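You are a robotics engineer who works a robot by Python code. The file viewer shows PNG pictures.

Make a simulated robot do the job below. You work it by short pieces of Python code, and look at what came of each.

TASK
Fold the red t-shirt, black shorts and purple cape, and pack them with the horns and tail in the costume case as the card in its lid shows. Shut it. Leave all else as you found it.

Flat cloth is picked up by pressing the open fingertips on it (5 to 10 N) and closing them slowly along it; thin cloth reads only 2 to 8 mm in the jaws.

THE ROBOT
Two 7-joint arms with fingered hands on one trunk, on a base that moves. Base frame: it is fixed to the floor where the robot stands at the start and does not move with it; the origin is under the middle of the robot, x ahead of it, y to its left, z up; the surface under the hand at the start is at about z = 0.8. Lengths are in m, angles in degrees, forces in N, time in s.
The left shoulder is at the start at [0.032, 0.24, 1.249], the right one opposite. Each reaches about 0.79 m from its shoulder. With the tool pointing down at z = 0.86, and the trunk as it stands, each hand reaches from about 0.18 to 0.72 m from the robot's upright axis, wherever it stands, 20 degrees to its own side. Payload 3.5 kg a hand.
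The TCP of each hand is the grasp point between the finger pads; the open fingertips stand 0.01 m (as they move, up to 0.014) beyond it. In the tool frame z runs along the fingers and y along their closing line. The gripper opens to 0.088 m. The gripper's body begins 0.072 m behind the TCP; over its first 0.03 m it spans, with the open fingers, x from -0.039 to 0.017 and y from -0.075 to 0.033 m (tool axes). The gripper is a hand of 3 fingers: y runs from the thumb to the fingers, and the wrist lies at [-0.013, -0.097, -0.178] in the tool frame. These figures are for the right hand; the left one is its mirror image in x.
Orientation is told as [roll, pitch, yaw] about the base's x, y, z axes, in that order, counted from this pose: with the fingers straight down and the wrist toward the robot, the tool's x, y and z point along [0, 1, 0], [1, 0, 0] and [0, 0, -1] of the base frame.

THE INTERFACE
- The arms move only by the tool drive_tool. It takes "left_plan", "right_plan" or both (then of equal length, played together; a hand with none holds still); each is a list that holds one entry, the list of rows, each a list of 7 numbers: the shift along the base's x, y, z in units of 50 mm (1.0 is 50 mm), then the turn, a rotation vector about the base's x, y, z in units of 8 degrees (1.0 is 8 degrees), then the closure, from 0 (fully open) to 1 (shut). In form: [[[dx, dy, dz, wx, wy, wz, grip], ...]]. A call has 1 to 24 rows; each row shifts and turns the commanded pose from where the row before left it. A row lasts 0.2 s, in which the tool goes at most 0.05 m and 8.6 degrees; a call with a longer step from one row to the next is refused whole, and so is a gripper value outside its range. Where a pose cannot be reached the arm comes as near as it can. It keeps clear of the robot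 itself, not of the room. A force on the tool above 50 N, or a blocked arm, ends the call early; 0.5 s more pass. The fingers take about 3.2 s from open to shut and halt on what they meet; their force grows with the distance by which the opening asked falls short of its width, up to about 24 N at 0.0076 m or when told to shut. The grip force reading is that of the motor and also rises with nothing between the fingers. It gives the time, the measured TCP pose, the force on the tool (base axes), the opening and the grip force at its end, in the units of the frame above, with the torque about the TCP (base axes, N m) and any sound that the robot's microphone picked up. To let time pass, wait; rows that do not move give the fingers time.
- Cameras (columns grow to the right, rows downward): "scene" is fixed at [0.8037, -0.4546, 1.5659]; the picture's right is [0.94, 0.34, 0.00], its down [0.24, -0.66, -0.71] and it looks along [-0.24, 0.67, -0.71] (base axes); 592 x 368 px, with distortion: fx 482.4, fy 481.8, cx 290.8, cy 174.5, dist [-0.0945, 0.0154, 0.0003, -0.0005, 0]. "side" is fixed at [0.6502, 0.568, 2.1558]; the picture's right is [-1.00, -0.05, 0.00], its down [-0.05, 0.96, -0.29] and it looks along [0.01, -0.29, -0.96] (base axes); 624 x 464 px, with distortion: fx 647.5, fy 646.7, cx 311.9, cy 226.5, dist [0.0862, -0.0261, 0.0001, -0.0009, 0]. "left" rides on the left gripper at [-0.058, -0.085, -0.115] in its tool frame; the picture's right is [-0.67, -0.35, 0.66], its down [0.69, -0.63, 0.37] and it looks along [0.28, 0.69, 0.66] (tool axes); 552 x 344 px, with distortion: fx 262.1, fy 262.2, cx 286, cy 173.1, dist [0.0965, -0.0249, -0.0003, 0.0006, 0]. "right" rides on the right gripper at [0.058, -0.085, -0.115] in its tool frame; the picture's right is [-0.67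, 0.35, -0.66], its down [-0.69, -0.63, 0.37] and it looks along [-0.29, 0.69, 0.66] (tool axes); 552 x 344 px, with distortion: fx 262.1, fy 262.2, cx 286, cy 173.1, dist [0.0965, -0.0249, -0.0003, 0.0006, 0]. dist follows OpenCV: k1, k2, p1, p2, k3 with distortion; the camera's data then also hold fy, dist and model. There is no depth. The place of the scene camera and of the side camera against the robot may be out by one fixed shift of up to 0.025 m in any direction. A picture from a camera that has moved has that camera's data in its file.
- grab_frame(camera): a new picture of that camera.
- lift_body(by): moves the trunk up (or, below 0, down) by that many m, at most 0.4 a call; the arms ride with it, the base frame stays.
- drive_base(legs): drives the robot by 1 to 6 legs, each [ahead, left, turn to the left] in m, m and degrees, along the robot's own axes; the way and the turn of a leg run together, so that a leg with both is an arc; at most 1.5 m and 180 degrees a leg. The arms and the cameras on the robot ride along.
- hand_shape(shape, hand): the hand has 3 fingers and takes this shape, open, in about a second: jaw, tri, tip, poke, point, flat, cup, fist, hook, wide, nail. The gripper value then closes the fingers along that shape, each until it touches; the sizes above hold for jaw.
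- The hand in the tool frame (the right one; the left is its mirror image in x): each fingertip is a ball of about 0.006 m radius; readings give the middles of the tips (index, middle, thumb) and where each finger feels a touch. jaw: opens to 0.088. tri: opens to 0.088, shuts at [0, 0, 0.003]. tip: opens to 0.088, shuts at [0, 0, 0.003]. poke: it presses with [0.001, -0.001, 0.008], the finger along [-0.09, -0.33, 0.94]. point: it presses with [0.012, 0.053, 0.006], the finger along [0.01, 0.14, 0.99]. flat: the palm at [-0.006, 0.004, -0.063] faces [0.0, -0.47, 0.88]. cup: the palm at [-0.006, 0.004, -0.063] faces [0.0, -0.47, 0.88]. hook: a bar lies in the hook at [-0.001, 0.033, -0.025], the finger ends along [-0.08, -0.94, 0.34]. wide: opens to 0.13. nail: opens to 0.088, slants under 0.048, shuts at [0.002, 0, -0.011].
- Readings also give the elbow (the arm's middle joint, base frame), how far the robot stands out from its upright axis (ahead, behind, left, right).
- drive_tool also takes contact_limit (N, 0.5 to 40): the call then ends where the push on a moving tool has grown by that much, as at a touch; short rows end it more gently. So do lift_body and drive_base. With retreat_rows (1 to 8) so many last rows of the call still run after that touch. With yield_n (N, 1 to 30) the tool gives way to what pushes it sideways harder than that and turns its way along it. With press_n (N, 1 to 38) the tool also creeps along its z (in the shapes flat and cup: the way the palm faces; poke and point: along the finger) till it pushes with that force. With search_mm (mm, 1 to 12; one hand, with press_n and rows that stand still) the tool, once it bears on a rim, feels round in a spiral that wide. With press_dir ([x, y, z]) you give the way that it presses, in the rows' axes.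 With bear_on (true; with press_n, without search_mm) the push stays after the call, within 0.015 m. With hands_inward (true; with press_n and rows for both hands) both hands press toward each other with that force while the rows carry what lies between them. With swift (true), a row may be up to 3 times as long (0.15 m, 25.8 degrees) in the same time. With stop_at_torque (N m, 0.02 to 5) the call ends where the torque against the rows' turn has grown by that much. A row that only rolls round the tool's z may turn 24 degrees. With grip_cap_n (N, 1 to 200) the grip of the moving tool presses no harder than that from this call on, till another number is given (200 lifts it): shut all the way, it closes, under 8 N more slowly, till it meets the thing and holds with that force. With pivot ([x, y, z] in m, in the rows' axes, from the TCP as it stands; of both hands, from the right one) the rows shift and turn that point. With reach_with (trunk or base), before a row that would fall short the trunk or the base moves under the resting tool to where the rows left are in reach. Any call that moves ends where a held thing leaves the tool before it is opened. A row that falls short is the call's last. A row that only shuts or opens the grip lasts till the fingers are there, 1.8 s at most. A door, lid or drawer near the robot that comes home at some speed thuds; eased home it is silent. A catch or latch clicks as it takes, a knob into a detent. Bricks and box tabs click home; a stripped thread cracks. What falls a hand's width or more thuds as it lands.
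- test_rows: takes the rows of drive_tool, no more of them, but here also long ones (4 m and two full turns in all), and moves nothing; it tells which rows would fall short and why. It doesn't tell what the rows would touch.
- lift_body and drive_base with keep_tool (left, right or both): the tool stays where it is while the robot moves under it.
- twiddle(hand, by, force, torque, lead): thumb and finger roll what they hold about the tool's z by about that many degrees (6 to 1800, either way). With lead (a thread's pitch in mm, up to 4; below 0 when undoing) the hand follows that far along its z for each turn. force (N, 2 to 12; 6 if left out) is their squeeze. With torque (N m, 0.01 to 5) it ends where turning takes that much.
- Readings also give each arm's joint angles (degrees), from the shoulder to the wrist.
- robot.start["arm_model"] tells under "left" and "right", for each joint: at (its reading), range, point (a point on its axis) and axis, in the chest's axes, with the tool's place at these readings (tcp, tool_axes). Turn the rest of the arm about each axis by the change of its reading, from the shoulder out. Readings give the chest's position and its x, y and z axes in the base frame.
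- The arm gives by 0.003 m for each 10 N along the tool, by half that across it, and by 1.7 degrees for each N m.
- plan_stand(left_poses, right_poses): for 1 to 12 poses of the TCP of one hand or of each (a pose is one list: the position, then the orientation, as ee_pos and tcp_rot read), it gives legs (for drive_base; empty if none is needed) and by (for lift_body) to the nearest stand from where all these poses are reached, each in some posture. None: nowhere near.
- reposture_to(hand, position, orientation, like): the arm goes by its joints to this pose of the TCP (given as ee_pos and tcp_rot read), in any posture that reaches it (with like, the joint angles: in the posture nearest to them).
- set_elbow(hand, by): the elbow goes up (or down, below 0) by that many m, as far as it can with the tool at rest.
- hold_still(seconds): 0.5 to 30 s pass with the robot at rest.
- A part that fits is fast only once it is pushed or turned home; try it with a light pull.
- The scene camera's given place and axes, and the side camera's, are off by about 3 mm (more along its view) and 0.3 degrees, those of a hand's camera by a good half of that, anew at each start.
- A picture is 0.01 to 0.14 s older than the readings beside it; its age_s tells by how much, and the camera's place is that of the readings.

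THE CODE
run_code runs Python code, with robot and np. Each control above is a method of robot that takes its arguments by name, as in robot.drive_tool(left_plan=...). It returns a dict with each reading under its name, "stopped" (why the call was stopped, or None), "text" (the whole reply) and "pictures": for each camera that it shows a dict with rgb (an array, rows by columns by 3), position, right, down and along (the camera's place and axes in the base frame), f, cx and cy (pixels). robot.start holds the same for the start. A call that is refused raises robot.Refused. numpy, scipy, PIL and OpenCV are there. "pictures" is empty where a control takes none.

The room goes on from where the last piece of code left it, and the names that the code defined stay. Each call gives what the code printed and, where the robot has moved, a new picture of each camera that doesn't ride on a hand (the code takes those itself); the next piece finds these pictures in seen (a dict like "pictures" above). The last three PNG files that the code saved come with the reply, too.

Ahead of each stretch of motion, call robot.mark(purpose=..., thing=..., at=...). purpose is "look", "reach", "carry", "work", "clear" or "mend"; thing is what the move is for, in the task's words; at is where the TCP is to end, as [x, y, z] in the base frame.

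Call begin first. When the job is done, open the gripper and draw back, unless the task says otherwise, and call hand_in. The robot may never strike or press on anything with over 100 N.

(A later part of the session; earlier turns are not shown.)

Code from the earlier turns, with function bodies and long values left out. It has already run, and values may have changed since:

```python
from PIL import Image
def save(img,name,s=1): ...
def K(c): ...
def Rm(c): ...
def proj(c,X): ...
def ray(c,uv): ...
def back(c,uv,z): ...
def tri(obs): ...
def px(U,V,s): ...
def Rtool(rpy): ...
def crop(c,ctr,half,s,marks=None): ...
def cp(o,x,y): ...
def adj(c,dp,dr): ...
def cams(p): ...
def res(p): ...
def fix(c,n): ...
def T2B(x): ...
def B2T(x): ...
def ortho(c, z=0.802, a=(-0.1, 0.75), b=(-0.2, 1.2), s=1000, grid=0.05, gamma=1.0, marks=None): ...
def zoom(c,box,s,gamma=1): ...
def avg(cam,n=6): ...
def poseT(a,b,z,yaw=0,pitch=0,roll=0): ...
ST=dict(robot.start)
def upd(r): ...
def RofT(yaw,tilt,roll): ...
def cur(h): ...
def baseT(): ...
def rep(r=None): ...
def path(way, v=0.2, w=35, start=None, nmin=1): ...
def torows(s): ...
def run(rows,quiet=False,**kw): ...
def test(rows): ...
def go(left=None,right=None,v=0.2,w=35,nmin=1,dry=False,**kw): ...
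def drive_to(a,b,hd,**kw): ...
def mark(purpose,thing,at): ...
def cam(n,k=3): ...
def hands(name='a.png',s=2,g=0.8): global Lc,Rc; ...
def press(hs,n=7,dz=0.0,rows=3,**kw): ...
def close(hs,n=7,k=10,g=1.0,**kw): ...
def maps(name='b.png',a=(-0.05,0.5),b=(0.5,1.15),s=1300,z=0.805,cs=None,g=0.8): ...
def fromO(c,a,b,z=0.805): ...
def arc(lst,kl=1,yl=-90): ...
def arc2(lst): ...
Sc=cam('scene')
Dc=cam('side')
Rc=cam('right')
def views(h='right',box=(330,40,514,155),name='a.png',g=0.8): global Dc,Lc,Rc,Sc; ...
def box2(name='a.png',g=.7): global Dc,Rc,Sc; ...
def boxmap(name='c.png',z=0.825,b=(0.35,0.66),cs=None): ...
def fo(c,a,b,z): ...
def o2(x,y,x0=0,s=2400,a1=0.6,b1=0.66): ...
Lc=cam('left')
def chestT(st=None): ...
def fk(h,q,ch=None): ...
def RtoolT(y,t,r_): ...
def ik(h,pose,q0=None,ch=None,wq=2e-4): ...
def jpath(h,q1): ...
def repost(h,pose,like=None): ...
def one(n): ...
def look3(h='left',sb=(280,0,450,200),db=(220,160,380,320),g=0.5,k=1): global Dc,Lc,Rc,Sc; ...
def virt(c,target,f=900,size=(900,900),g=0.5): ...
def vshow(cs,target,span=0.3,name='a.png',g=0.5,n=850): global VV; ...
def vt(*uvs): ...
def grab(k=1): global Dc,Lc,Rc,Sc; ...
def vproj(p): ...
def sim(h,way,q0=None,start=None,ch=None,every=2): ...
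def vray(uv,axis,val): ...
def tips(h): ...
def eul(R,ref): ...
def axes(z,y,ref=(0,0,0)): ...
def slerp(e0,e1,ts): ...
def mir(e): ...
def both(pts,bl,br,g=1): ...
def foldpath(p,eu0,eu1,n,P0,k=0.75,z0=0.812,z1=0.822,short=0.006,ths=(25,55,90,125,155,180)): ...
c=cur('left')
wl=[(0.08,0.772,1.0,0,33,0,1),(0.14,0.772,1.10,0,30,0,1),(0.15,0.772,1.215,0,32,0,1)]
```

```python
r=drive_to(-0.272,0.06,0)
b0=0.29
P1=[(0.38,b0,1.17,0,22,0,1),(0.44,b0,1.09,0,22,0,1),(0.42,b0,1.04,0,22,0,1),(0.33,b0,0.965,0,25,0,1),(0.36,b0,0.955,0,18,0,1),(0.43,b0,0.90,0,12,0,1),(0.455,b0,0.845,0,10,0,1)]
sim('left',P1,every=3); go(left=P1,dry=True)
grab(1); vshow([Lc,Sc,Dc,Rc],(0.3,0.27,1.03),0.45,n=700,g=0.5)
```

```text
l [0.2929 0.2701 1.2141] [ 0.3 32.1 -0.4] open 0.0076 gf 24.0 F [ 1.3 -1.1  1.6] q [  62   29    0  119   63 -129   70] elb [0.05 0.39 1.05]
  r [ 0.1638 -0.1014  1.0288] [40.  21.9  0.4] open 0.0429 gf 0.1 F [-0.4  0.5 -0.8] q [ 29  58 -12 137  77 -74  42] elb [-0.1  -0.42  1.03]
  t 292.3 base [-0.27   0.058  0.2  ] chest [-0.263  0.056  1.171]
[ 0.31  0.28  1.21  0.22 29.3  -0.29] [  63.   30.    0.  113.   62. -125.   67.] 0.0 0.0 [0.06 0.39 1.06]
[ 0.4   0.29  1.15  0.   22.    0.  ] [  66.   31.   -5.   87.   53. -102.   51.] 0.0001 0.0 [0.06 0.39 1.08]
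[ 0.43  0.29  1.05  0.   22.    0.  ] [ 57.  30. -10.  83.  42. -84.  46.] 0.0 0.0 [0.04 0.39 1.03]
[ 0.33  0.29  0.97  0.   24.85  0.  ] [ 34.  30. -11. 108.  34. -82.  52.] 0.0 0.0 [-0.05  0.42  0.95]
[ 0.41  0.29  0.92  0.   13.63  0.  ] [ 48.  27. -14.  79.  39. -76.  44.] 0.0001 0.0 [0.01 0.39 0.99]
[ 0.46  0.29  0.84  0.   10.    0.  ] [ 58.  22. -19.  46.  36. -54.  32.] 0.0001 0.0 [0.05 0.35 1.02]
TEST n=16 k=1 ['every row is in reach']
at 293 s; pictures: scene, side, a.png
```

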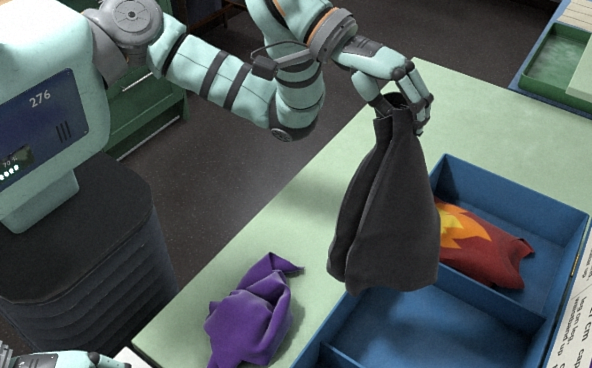

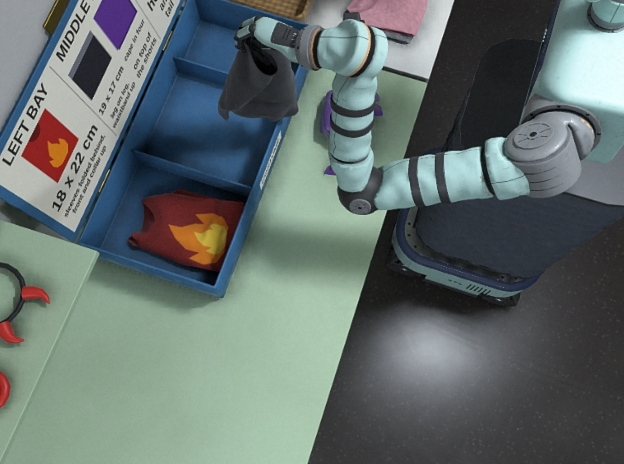

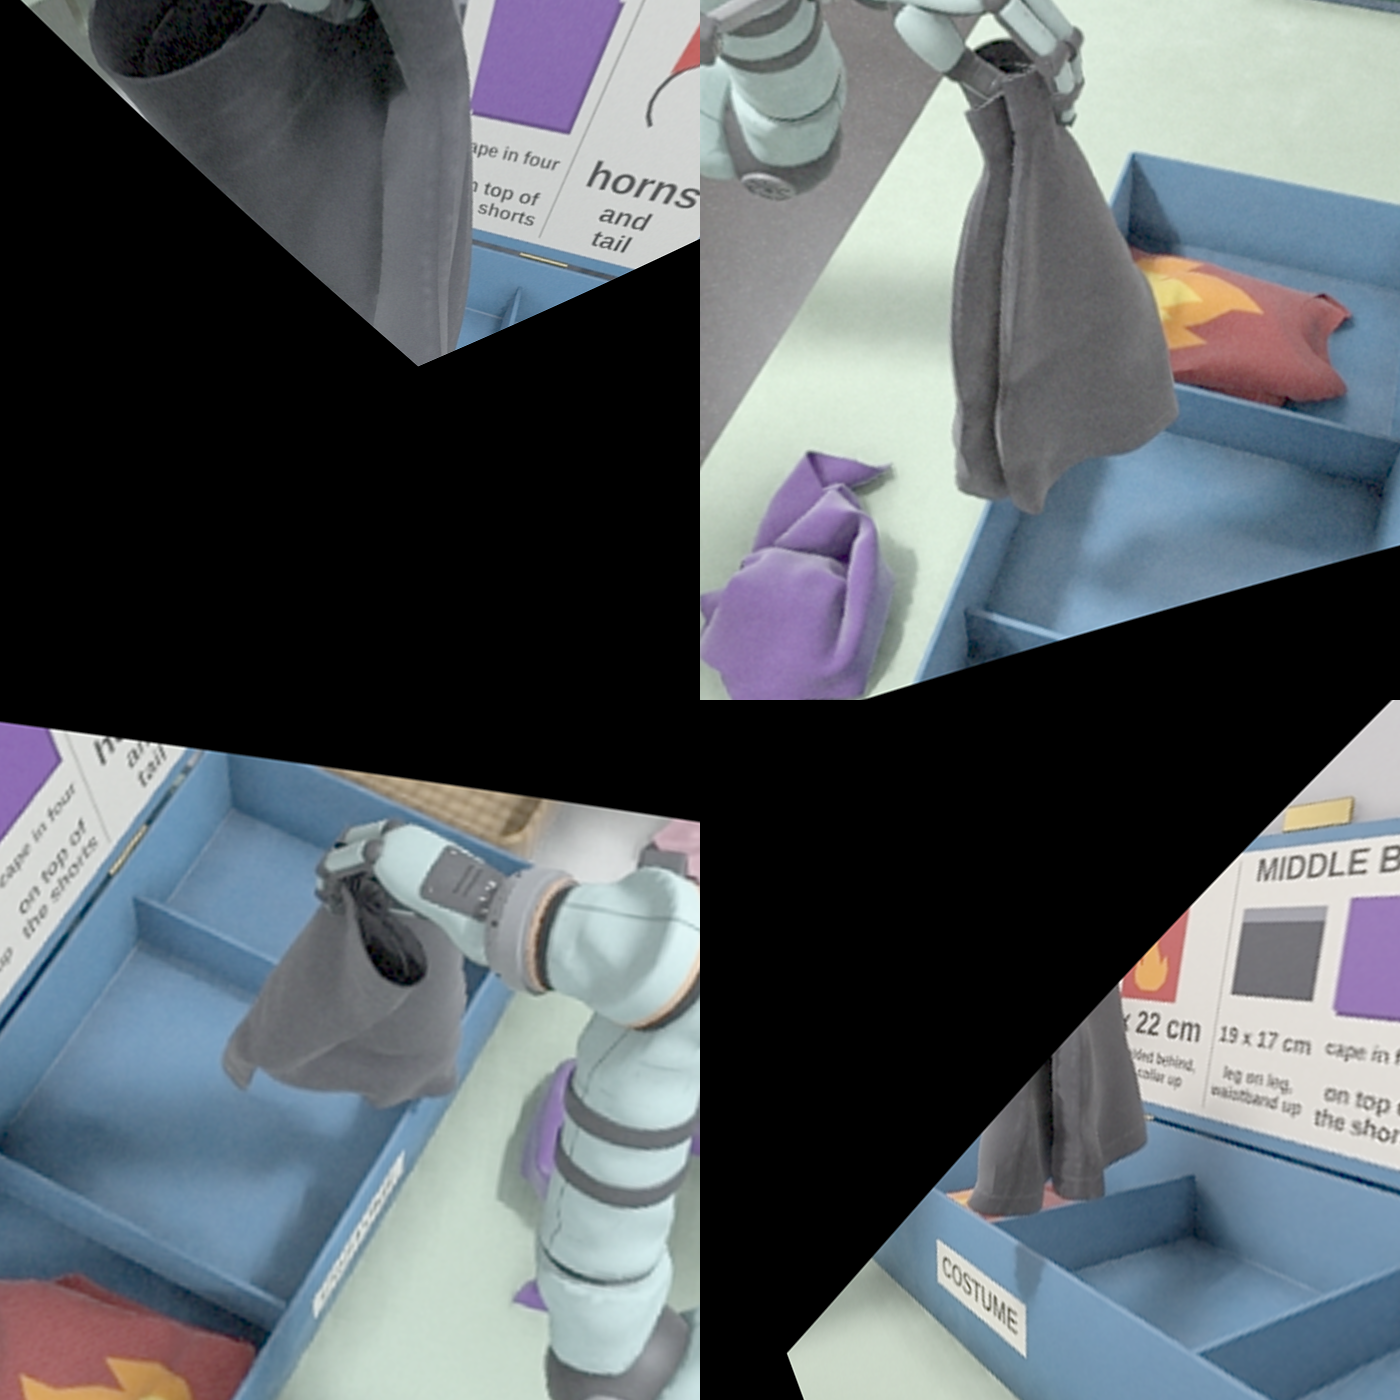

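```python
P=[(0.36,0.28,1.19,0,20,0,1),(0.43,0.29,1.11,0,6,0,1)]
sim('left',P,every=3)
if go(left=P,dry=True): r=go(left=P,v=0.1,w=20)
grab(1); vshow([Lc,Sc,Dc,Rc],(0.42,0.28,0.93),0.42,n=700,g=0.5)
```

```text
[ 0.31  0.27  1.21  0.19 28.88 -0.26] [  63.   30.    0.  112.   63. -127.   67.] 0.0 0.0 [0.06 0.39 1.06]
[ 0.4   0.29  1.16  0.   12.51  0.  ] [  72.   29.   -4.   79.   60. -114.   54.] 0.0001 0.0 [0.08 0.37 1.1 ]
[0.43 0.29 1.11 0.   6.   0.  ] [  75.   28.   -6.   64.   57. -106.   47.] 0.0 0.0 [0.08 0.36 1.12]
TEST n=6 k=1 ['every row is in reach']
  l [0.4293 0.2902 1.1106] [ 0.   6.1 -0.1] open 0.0073 gf 24.1 F [-1.6  0.9 -0.1] q [  75   28   -6   65   58 -107   48] elb [0.08 0.36 1.11]
  r [ 0.1633 -0.1004  1.0292] [40.  21.9  0.3] open 0.0429 gf 0.1 F [ 0.2  0.6 -0.7] q [ 29  58 -12 138  77 -74  42] elb [-0.1  -0.42  1.03]
  t 299.2 base [-0.27   0.058  0.2  ] chest [-0.262  0.057  1.171]
at 300 s; pictures: scene, side, a.png
```

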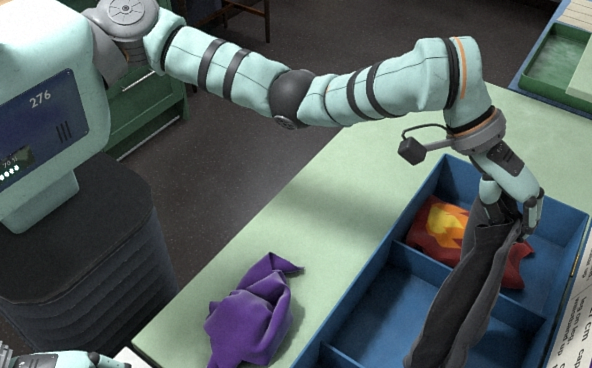

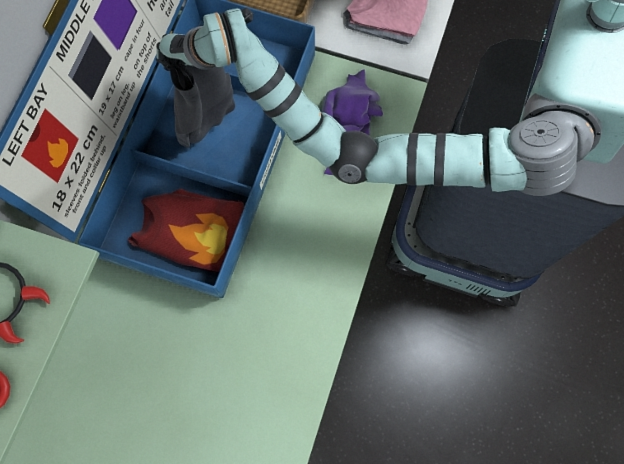

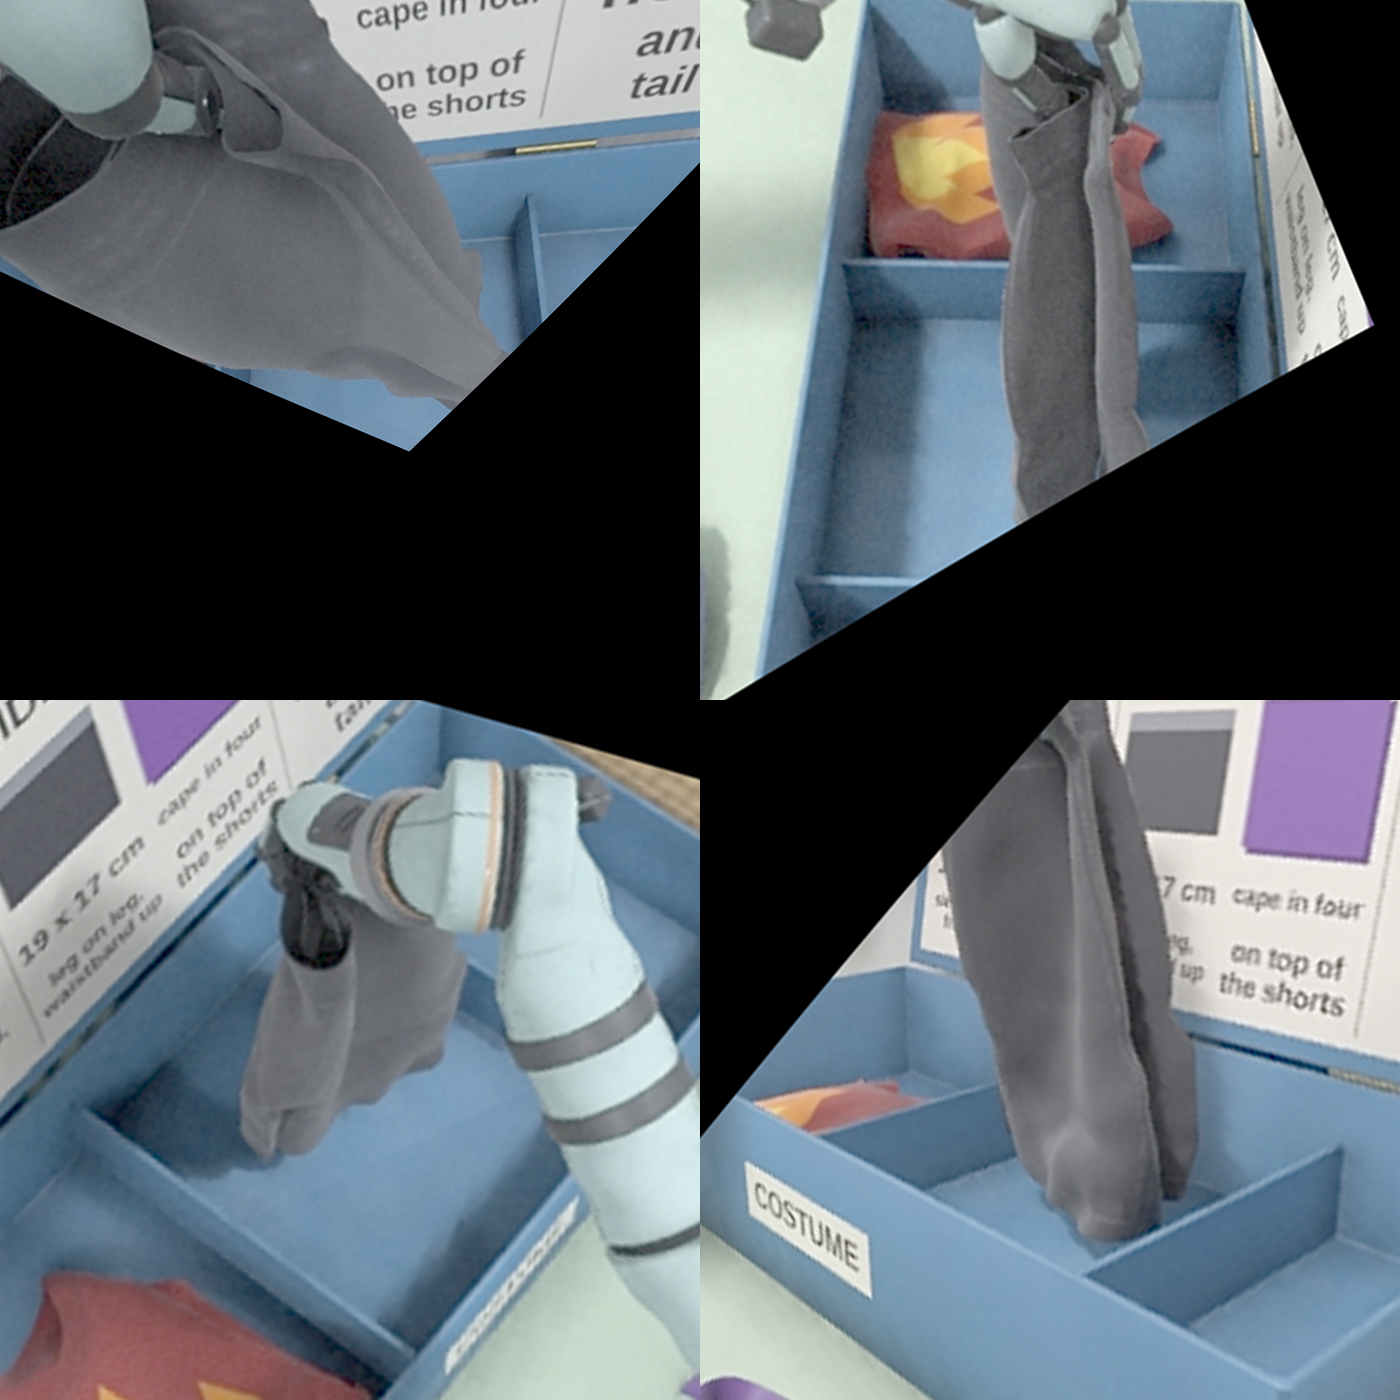

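```python
vt((1100,1238),(438,1062))
for uv in [(270,1158),(245,1130),(315,1148),(438,1062),(462,965)]: print(uv,[np.round(vray(uv,2,z),3) for z in (0.84,0.86,0.90,0.93)])
print(vray((1195,1045),0,0.44),vray((1185,1195),0,0.44),vray((1110,1240),0,0.40))
```

```text
[0.3994 0.2141 0.8386] [[np.float64(2.8), np.float64(-1.6)], [np.float64(0.9), np.float64(2.7)]]
(270, 1158) [array([0.442, 0.334, 0.84 ]), array([0.435, 0.341, 0.86 ]), array([0.422, 0.355, 0.9  ]), array([0.412, 0.365, 0.93 ])]
(245, 1130) [array([0.467, 0.328, 0.84 ]), array([0.46 , 0.335, 0.86 ]), array([0.446, 0.35 , 0.9  ]), array([0.435, 0.36 , 0.93 ])]
(315, 1148) [array([0.424, 0.31 , 0.84 ]), array([0.418, 0.318, 0.86 ]), array([0.405, 0.333, 0.9  ]), array([0.395, 0.344, 0.93 ])]
(438, 1062) [array([0.401, 0.213, 0.84 ]), array([0.395, 0.222, 0.86 ]), array([0.383, 0.24 , 0.9  ]), array([0.374, 0.254, 0.93 ])]
(462, 965) [array([0.432, 0.146, 0.84 ]), array([0.426, 0.156, 0.86 ]), array([0.413, 0.176, 0.9  ]), array([0.403, 0.191, 0.93 ])]
[0.44   0.1865 0.9497] [0.44   0.1888 0.8599] [0.4   0.209 0.838]
at 300 s; pictures: none, as the robot has not moved
```

```python
mark('work','black shorts (fold into middle bay)',(0.467,0.288,0.835))
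P=[(0.465,0.288,1.088,4,5,0,1),(0.45,0.288,1.06,4,7,0,1),(0.38,0.288,1.01,3,12,0,1),(0.30,0.288,0.968,0,16,0,1)]
P2=[(0.36,0.288,0.968,0,8,0,1),(0.42,0.288,0.925,0,2,0,1),(0.455,0.288,0.87,0,2,0,1),(0.467,0.288,0.835,0,4,0,1)]
print(go(left=P+P2,dry=True))
if go(left=P,dry=True): r=go(left=P,v=0.08,w=20)
grab(1); vshow([Lc,Sc,Dc,Rc],(0.38,0.28,0.87),0.36,n=700,g=0.5)
```

```text
TEST n=14 k=1 ['every row is in reach']
True
TEST n=8 k=1 ['every row is in reach']
  l [0.2998 0.2884 0.9679] [ 0.2 16.  -0.1] open 0.0073 gf 24.0 F [-1.  -2.3  0.3] q [ 35  30  -9 112  46 -99  58] elb [-0.05  0.42  0.95]
  r [ 0.1635 -0.1002  1.0292] [40.  21.9  0.3] open 0.0429 gf 0.0 F [ 0.3  0.6 -0.6] q [ 29  58 -12 137  77 -74  42] elb [-0.09 -0.42  1.03]
  t 304.1 base [-0.27   0.058  0.2  ] chest [-0.263  0.057  1.171]
at 304 s; pictures: scene, side, a.png
```

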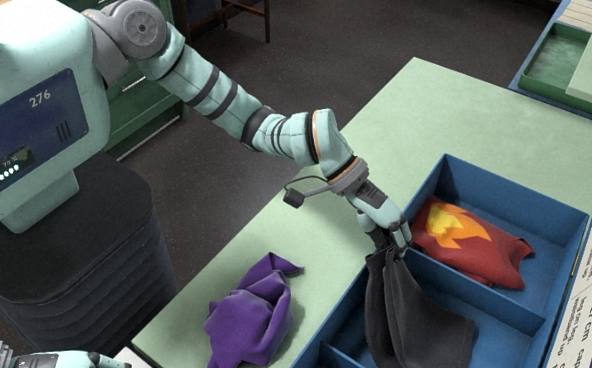

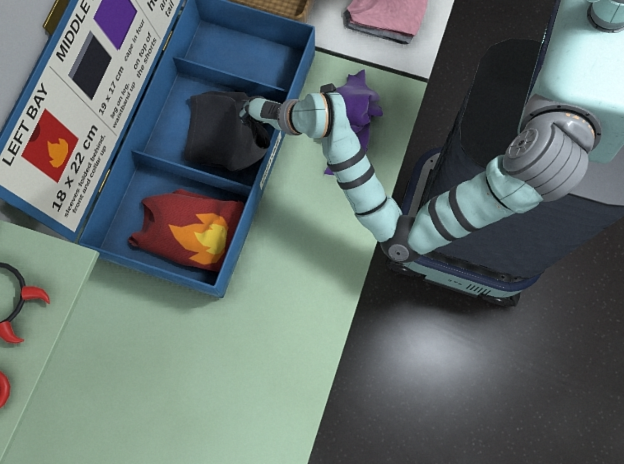

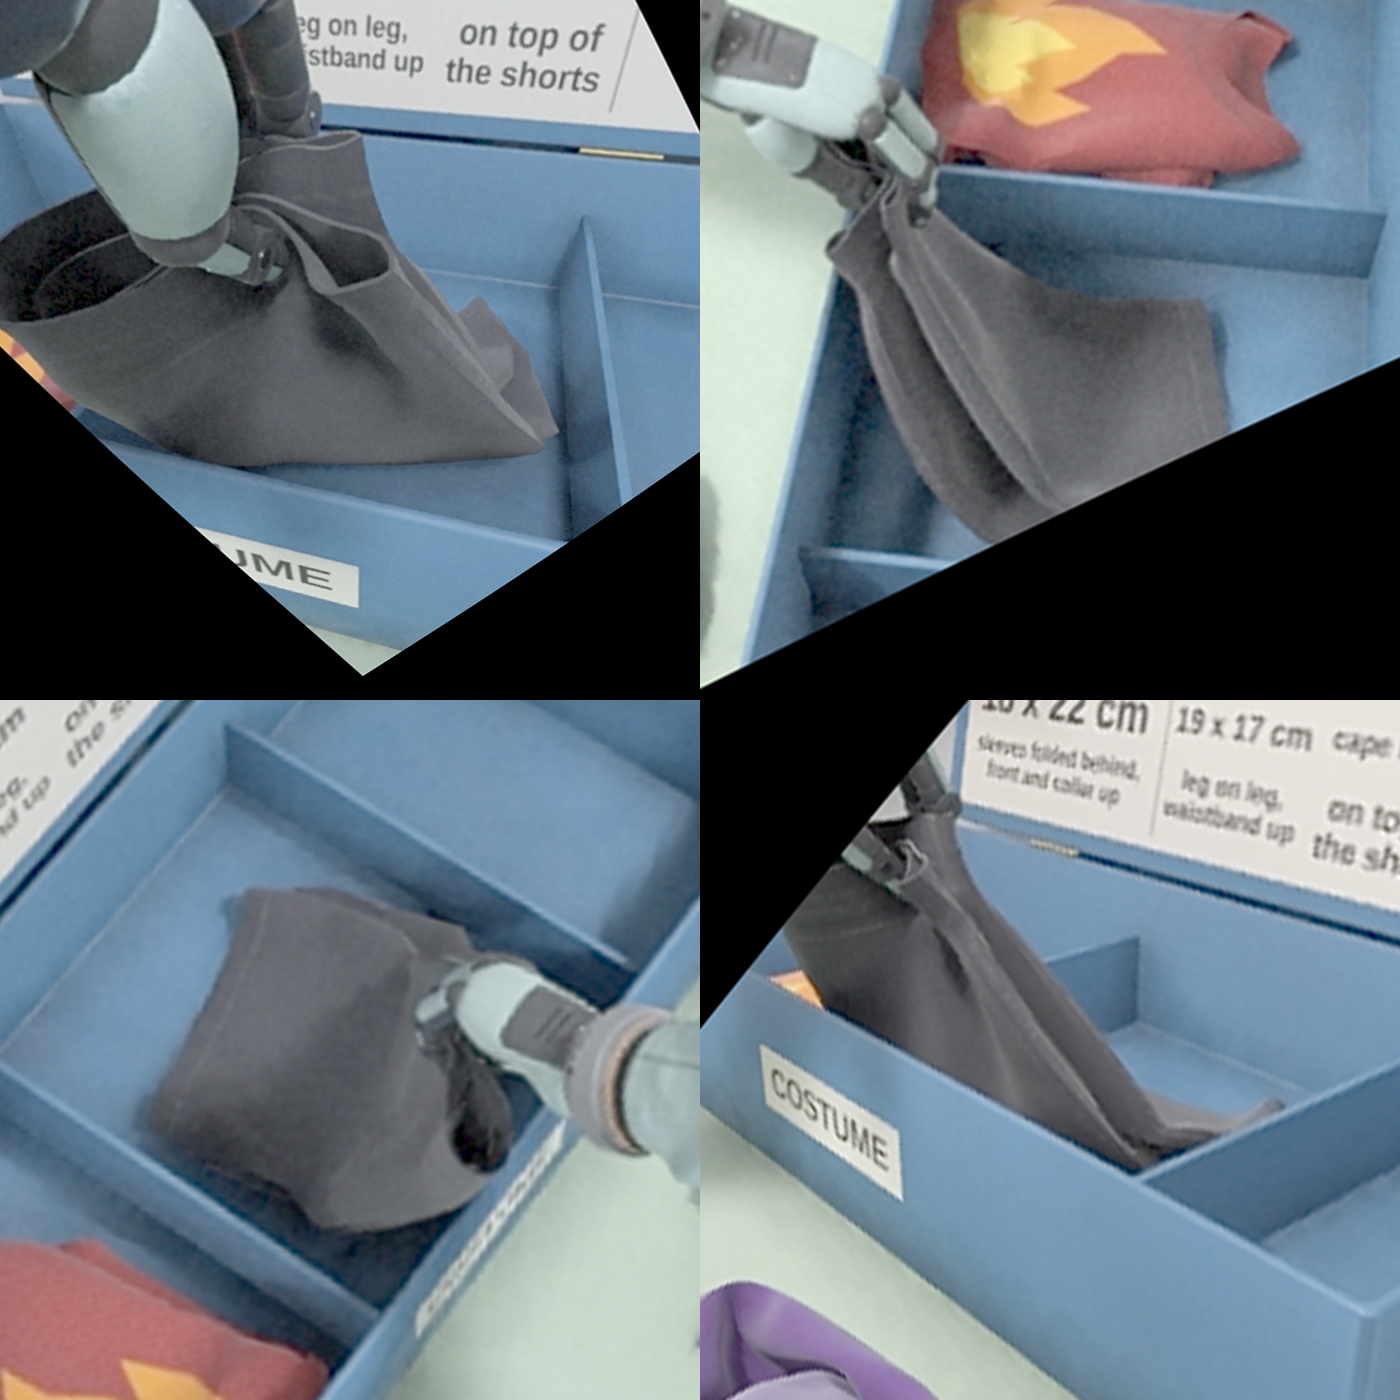

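```python
print([np.round(vray(uv,2,0.815),3) for uv in [(245,893),(200,1010),(152,1125),(470,940)]])
P2=[(0.35,0.288,0.962,0,6,0,1),(0.41,0.288,0.925,0,0,0,1),(0.45,0.288,0.875,0,0,0,1)]
if go(left=P2,dry=True): r=go(left=P2,v=0.08,w=20)
grab(1); vshow([Lc,Sc,Dc,Rc],(0.40,0.28,0.85),0.34,n=700,g=0.5)
```

```text
[array([0.499, 0.213, 0.815]), array([0.476, 0.285, 0.815]), array([0.455, 0.355, 0.815]), array([0.382, 0.165, 0.815])]
TEST n=6 k=1 ['every row is in reach']
  l [0.4504 0.2885 0.8752] [-0.4 -0.1  0.3] open 0.0073 gf 24.3 F [-1.7  1.   0.7] q [ 66  22 -17  40  45 -69  31] elb [0.07 0.34 1.05]
  r [ 0.1635 -0.1005  1.0291] [40.  21.9  0.3] open 0.0429 gf 0.0 F [ 0.2  0.7 -0.7] q [ 29  58 -12 138  77 -74  42] elb [-0.1  -0.42  1.03]
  t 307.3 base [-0.27   0.058  0.2  ] chest [-0.262  0.056  1.171]
at 307 s; pictures: scene, side, a.png
```

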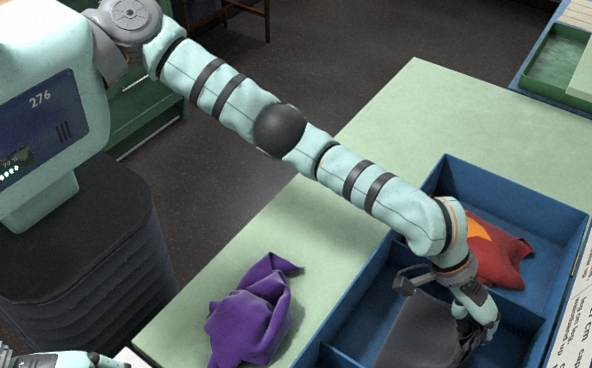

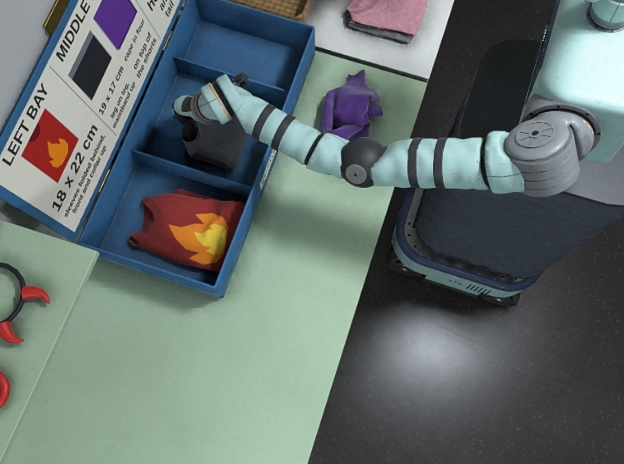

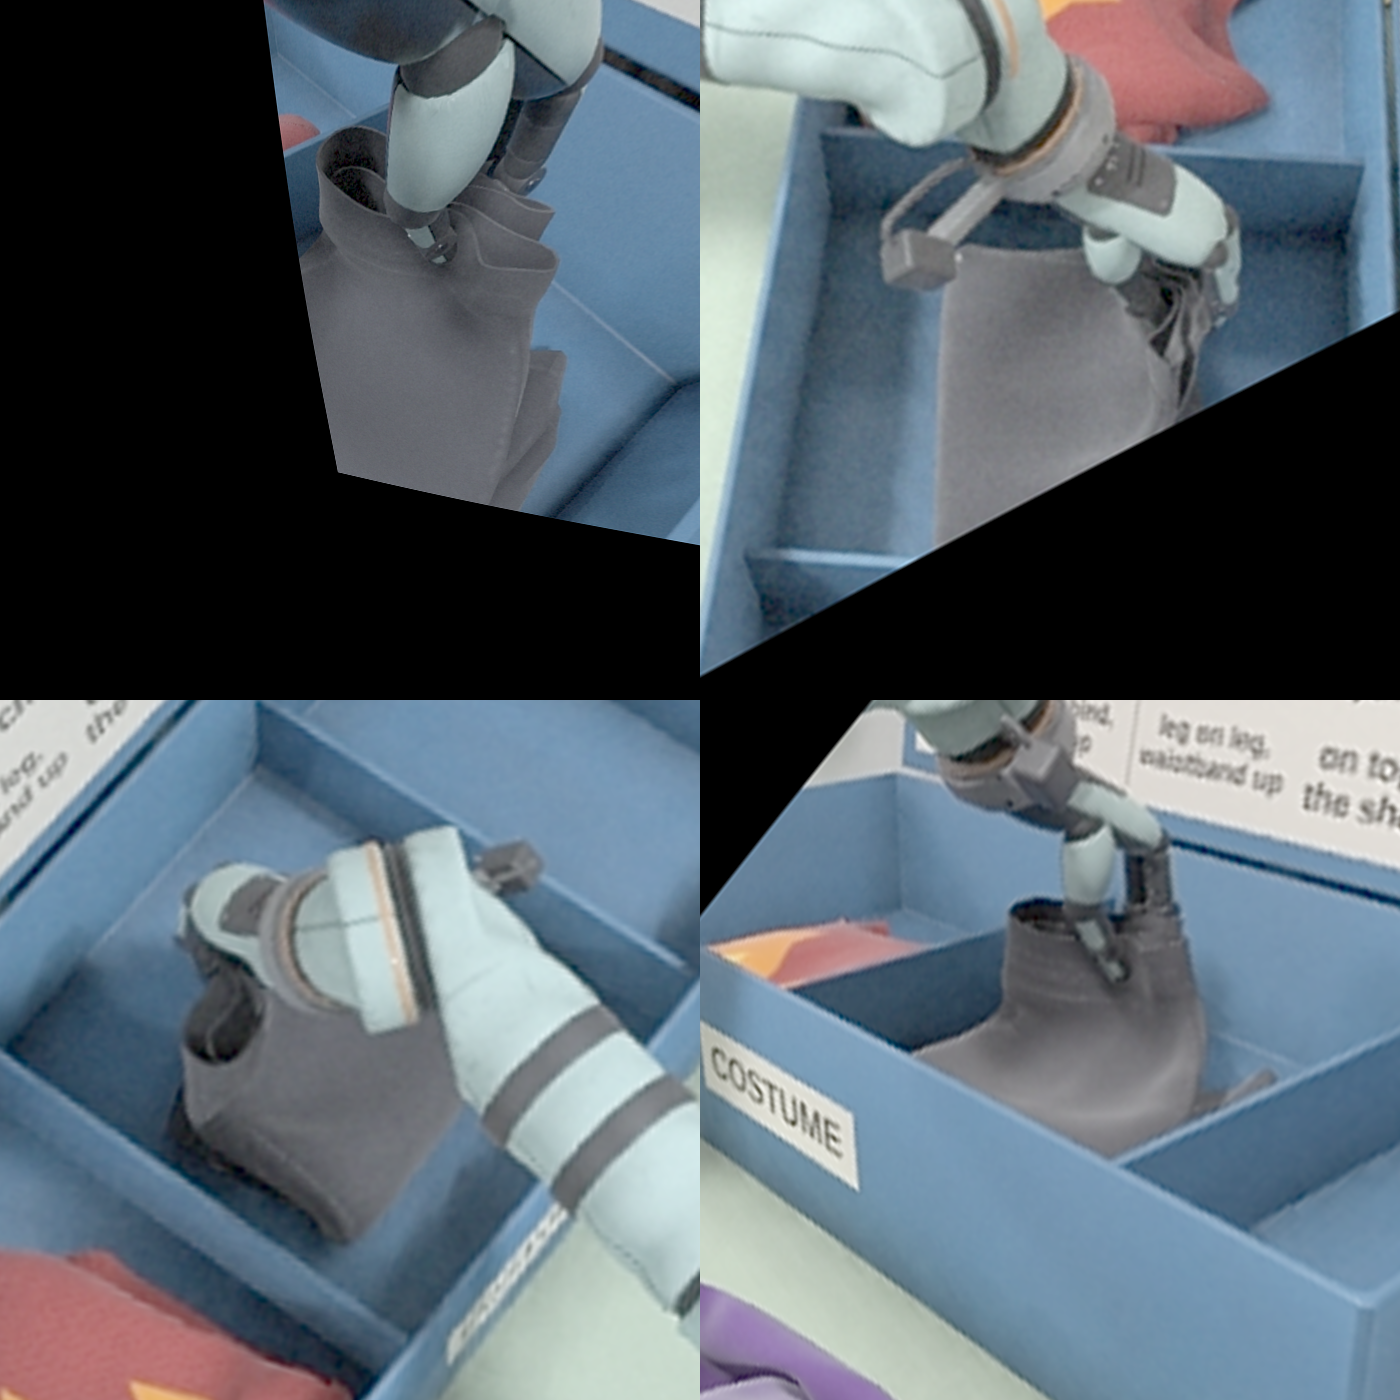

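```python
print([np.round(vray(uv,2,0.825),3) for uv in [(345,1243),(410,1175),(462,1105),(250,1170)]],[np.round(vray(uv,2,0.83),3) for uv in [(945,260),(938,530)]])
for P in ([(0.485,0.288,0.835,0,5,0,1)],[(0.485,0.288,0.835,0,12,0,1),(0.51,0.288,0.83,0,15,0,1)],[(0.485,0.288,0.835,0,18,0,1),(0.515,0.288,0.83,0,22,0,1)]): go(left=P,dry=True)
```

```text
[array([0.347, 0.354, 0.825]), array([0.343, 0.307, 0.825]), array([0.346, 0.261, 0.825]), array([0.407, 0.351, 0.825])] [array([0.341, 0.342, 0.83 ]), array([0.354, 0.19 , 0.83 ])]
TEST n=3 k=1 ['left hand would fall short: row 2, 3 (row 2: the arm is stretched; short by 0.003 m and 0.0 degrees; the last pose is in reach with the trunk moved by -0.1 m; with reach_with the robot looks for a place from which the rows are in reach)']
TEST n=4 k=1 ['left hand would fall short: row 3, 4 (row 3: the arm is stretched; short by 0.008 m and 1.0 degrees; the last pose is in reach with the trunk moved by -0.1 m; with reach_with the robot looks for a place from which the rows are in reach)']
TEST n=5 k=1 ['left hand would fall short: row 5 (row 5: the arm is stretched; short by 0.017 m and 2.0 degrees; the last pose is in reach with the trunk moved by -0.1 m; with reach_with the robot looks for a place from which the rows are in reach)']
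at 307 s; pictures: scene, side
```

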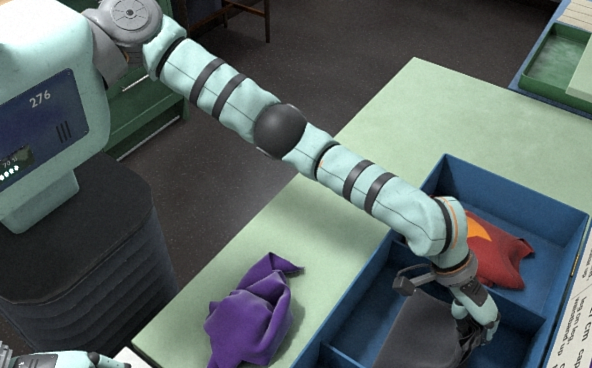

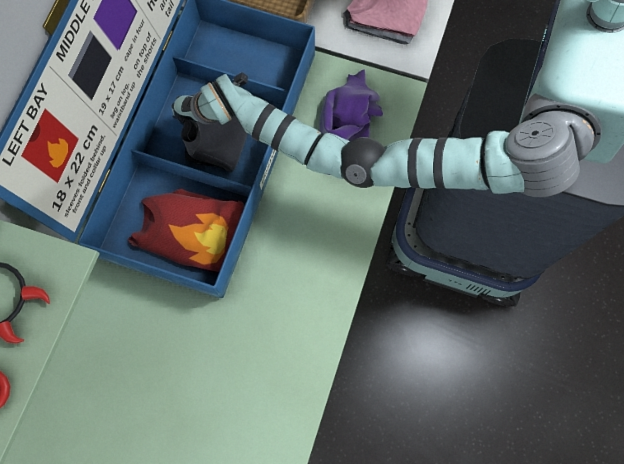

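```python
r=upd(robot.lift_body(by=-0.07,keep_tool='left'));rep(r)
P=[(0.47,0.288,0.85,0,-2,0,1),(0.48,0.288,0.833,0,-3,0,1)]
P3=[(0.482,0.288,0.834,0,0,0,0.72),(0.505,0.288,0.83,0,12,0,0.72),(0.512,0.288,0.845,0,16,0,0.72),(0.47,0.28,0.93,0,20,0,0.6)]
sim('left',P+P3)
print(go(left=P+P3,dry=True))
```

```text
l [0.4499 0.2882 0.8766] [-0.4 -0.   0.3] open 0.0073 gf 23.8 F [-1.  -0.5 -0.8] q [ 67  27 -12  63  52 -92  43] elb [0.08 0.37 0.97]
  r [ 0.1625 -0.1005  0.9598] [39.9 21.7  0.4] open 0.0429 gf 0.0 F [-1.2  1.1 -1.4] q [ 37  80 -21 144  69 -56  54] elb [-0.08 -0.46  1.05]
  t 309.1 base [-0.269  0.058  0.2  ] chest [-0.236  0.057  1.097]
[ 0.46  0.29  0.86 -0.1  -1.15  0.07] [ 70.  26. -13.  54.  51. -86.  39.] 0.0001 0.0 [0.09 0.35 0.98]
[0.49 0.29 0.83 0.   3.76 0.  ] [ 71.  25. -16.  44.  45. -70.  33.] 0.0001 0.0 [0.1  0.34 0.98]
[ 0.51  0.29  0.85  0.   16.26  0.  ] [ 68.  26. -17.  49.  36. -56.  34.] 0.0 0.0 [0.09 0.35 0.97]
[ 0.49  0.28  0.91  0.   19.83  0.  ] [ 63.  28. -14.  69.  37. -70.  42.] 0.0001 0.0 [0.07 0.38 0.95]
[ 0.47  0.28  0.93  0.   20.    0.  ] [ 62.  29. -12.  76.  39. -77.  44.] 0.0 0.0 [0.07 0.38 0.95]
TEST n=8 k=1 ['every row is in reach']
True
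at 309 s; pictures: scene, side
```

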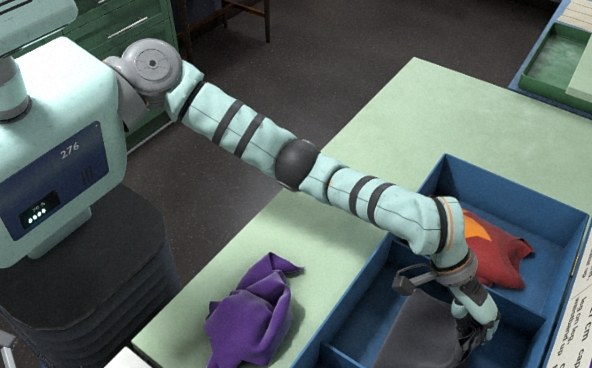

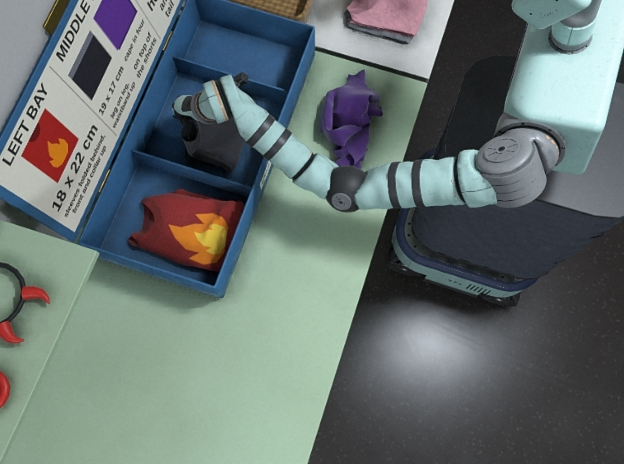

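```python
r=go(left=[(0.468,0.288,0.85,0,-2,0,1),(0.478,0.288,0.832,0,-2,0,1)],v=0.06,quiet=True)
mark('clear','black shorts',(0.40,0.28,0.96))
r=go(left=[(0.484,0.288,0.832,0,3,0,0.75),(0.503,0.288,0.832,0,12,0,0.55)],nmin=8,quiet=True)
grab(1); vshow([Lc,Sc],(0.45,0.28,0.83),0.25,name='b.png',n=700,g=0.5)
r=go(left=[(0.505,0.288,0.86,0,14,0,0.55),(0.47,0.288,0.93,0,14,0,0.55),(0.36,0.33,0.99,0,14,0,0.5)],v=[0.08,0.15,0.2])
grab(2); maps('a.png',a=(0.24,0.6),b=(0.1,0.65),s=1500,z=0.825,g=0.5,cs=(Sc,Dc,Lc,Rc))
```

```text
l [0.3595 0.3306 0.9896] [ 0.2 14.2 -0.1] open 0.0429 gf 0.1 F [ 0.8 -0.5  1.9] q [  54   37   -1  104   64 -112   58] elb [0.03 0.44 0.94]
  r [ 0.1632 -0.1003  0.959 ] [39.9 21.7  0.4] open 0.0429 gf 0.0 F [-1.4  1.2 -1.1] q [ 37  80 -21 144  69 -56  54] elb [-0.08 -0.46  1.05]
  t 315.1 base [-0.27   0.058  0.2  ] chest [-0.236  0.057  1.097]
at 315 s; pictures: scene, side, b.png, a.png
```

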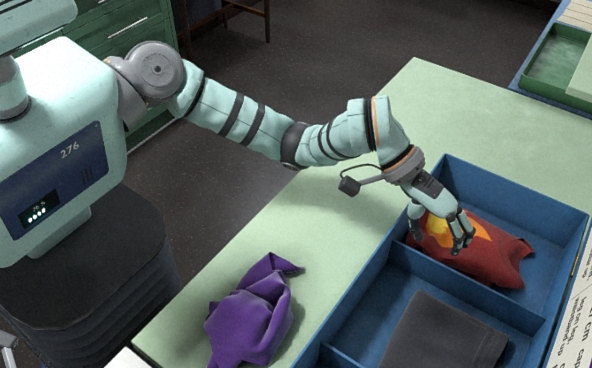

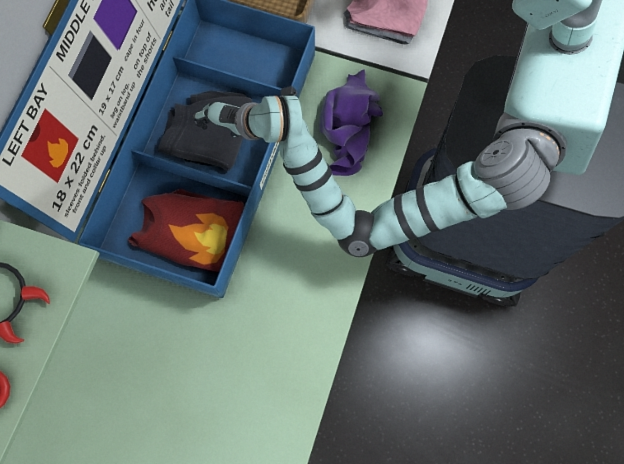

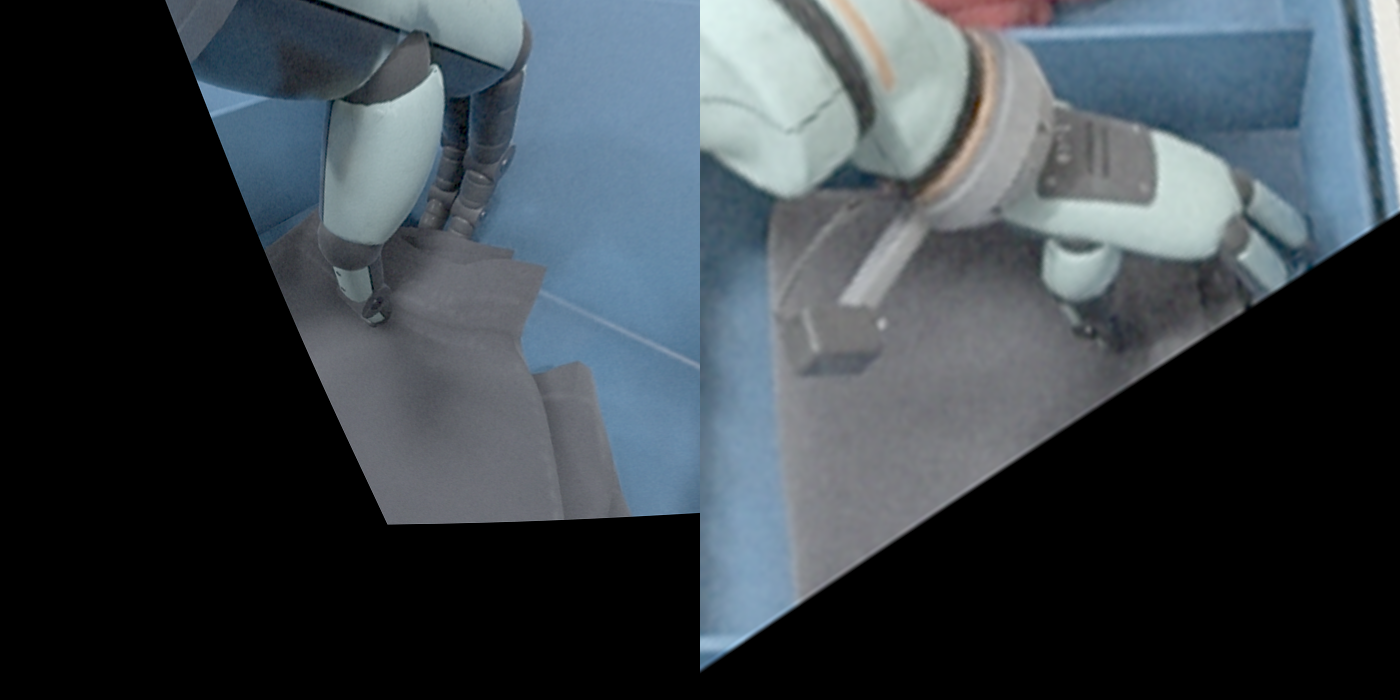

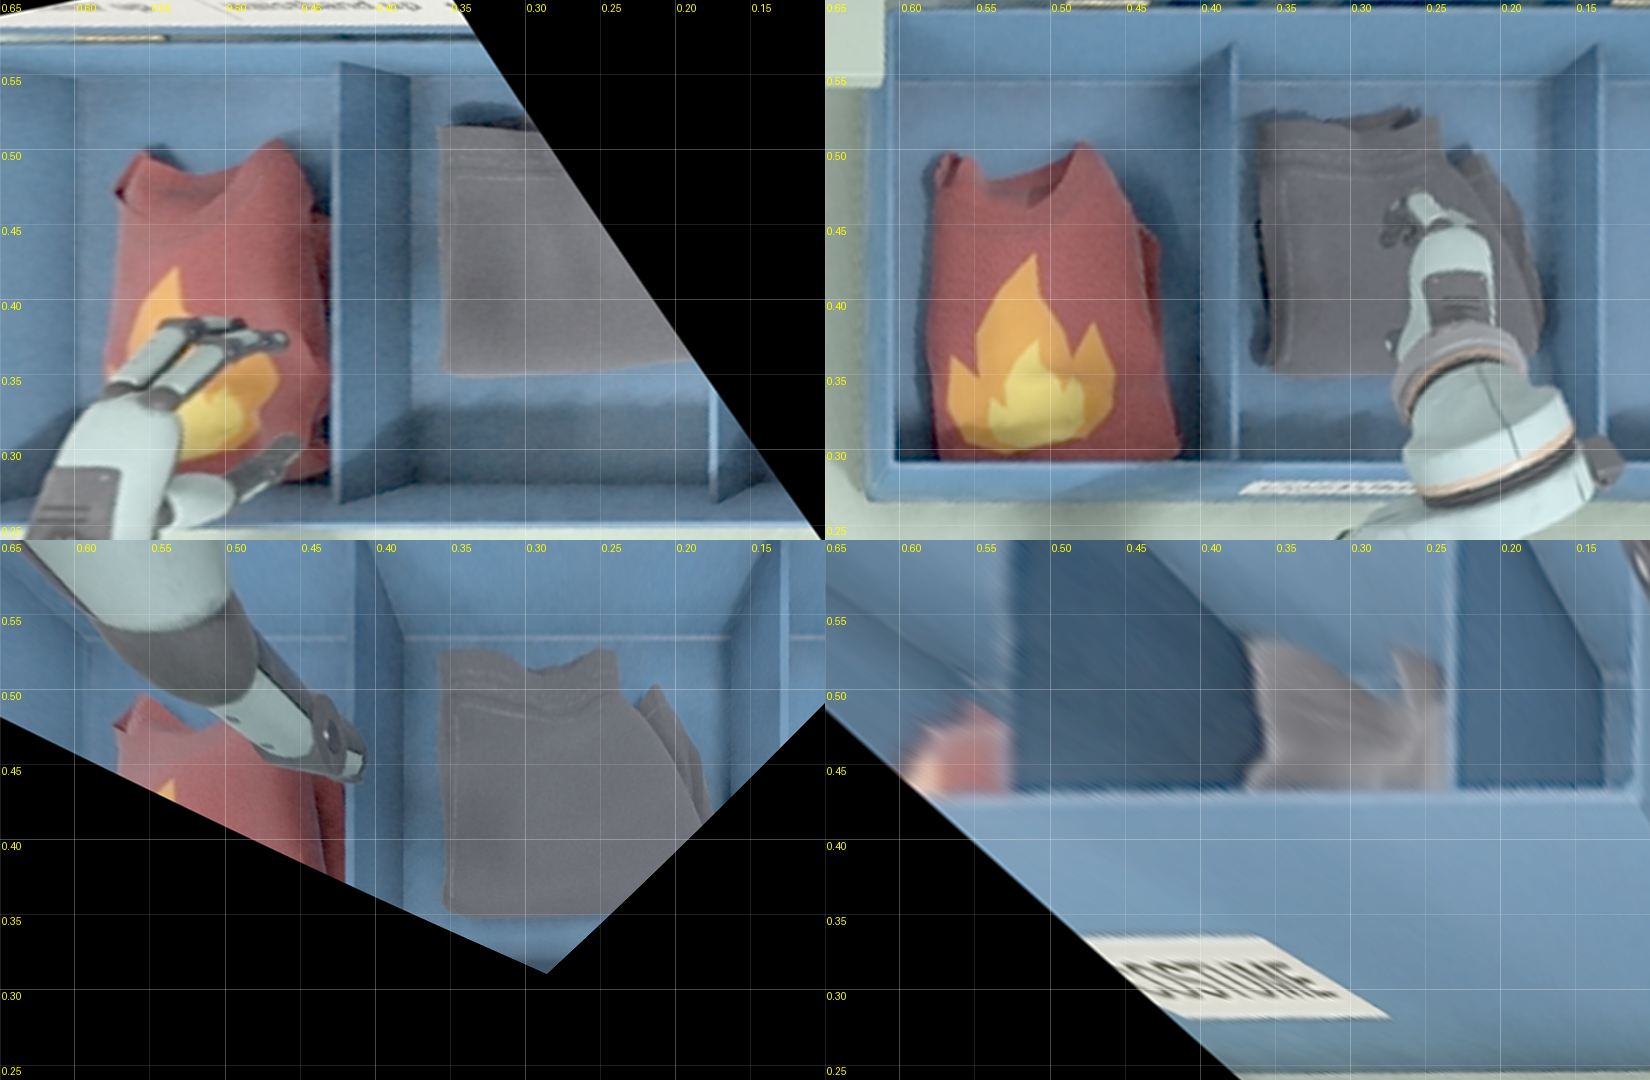

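```python
grab(5); vshow([Sc,Dc],(0.15,0.15,0.82),0.34,n=900,g=0.6)
W=Image.new('RGB',(1104,688));W.paste(zoom(Lc,(0,0,552,344),2,0.6),(0,0));W.save('b.png')
```

```text
at 315 s; pictures: a.png, b.png
```

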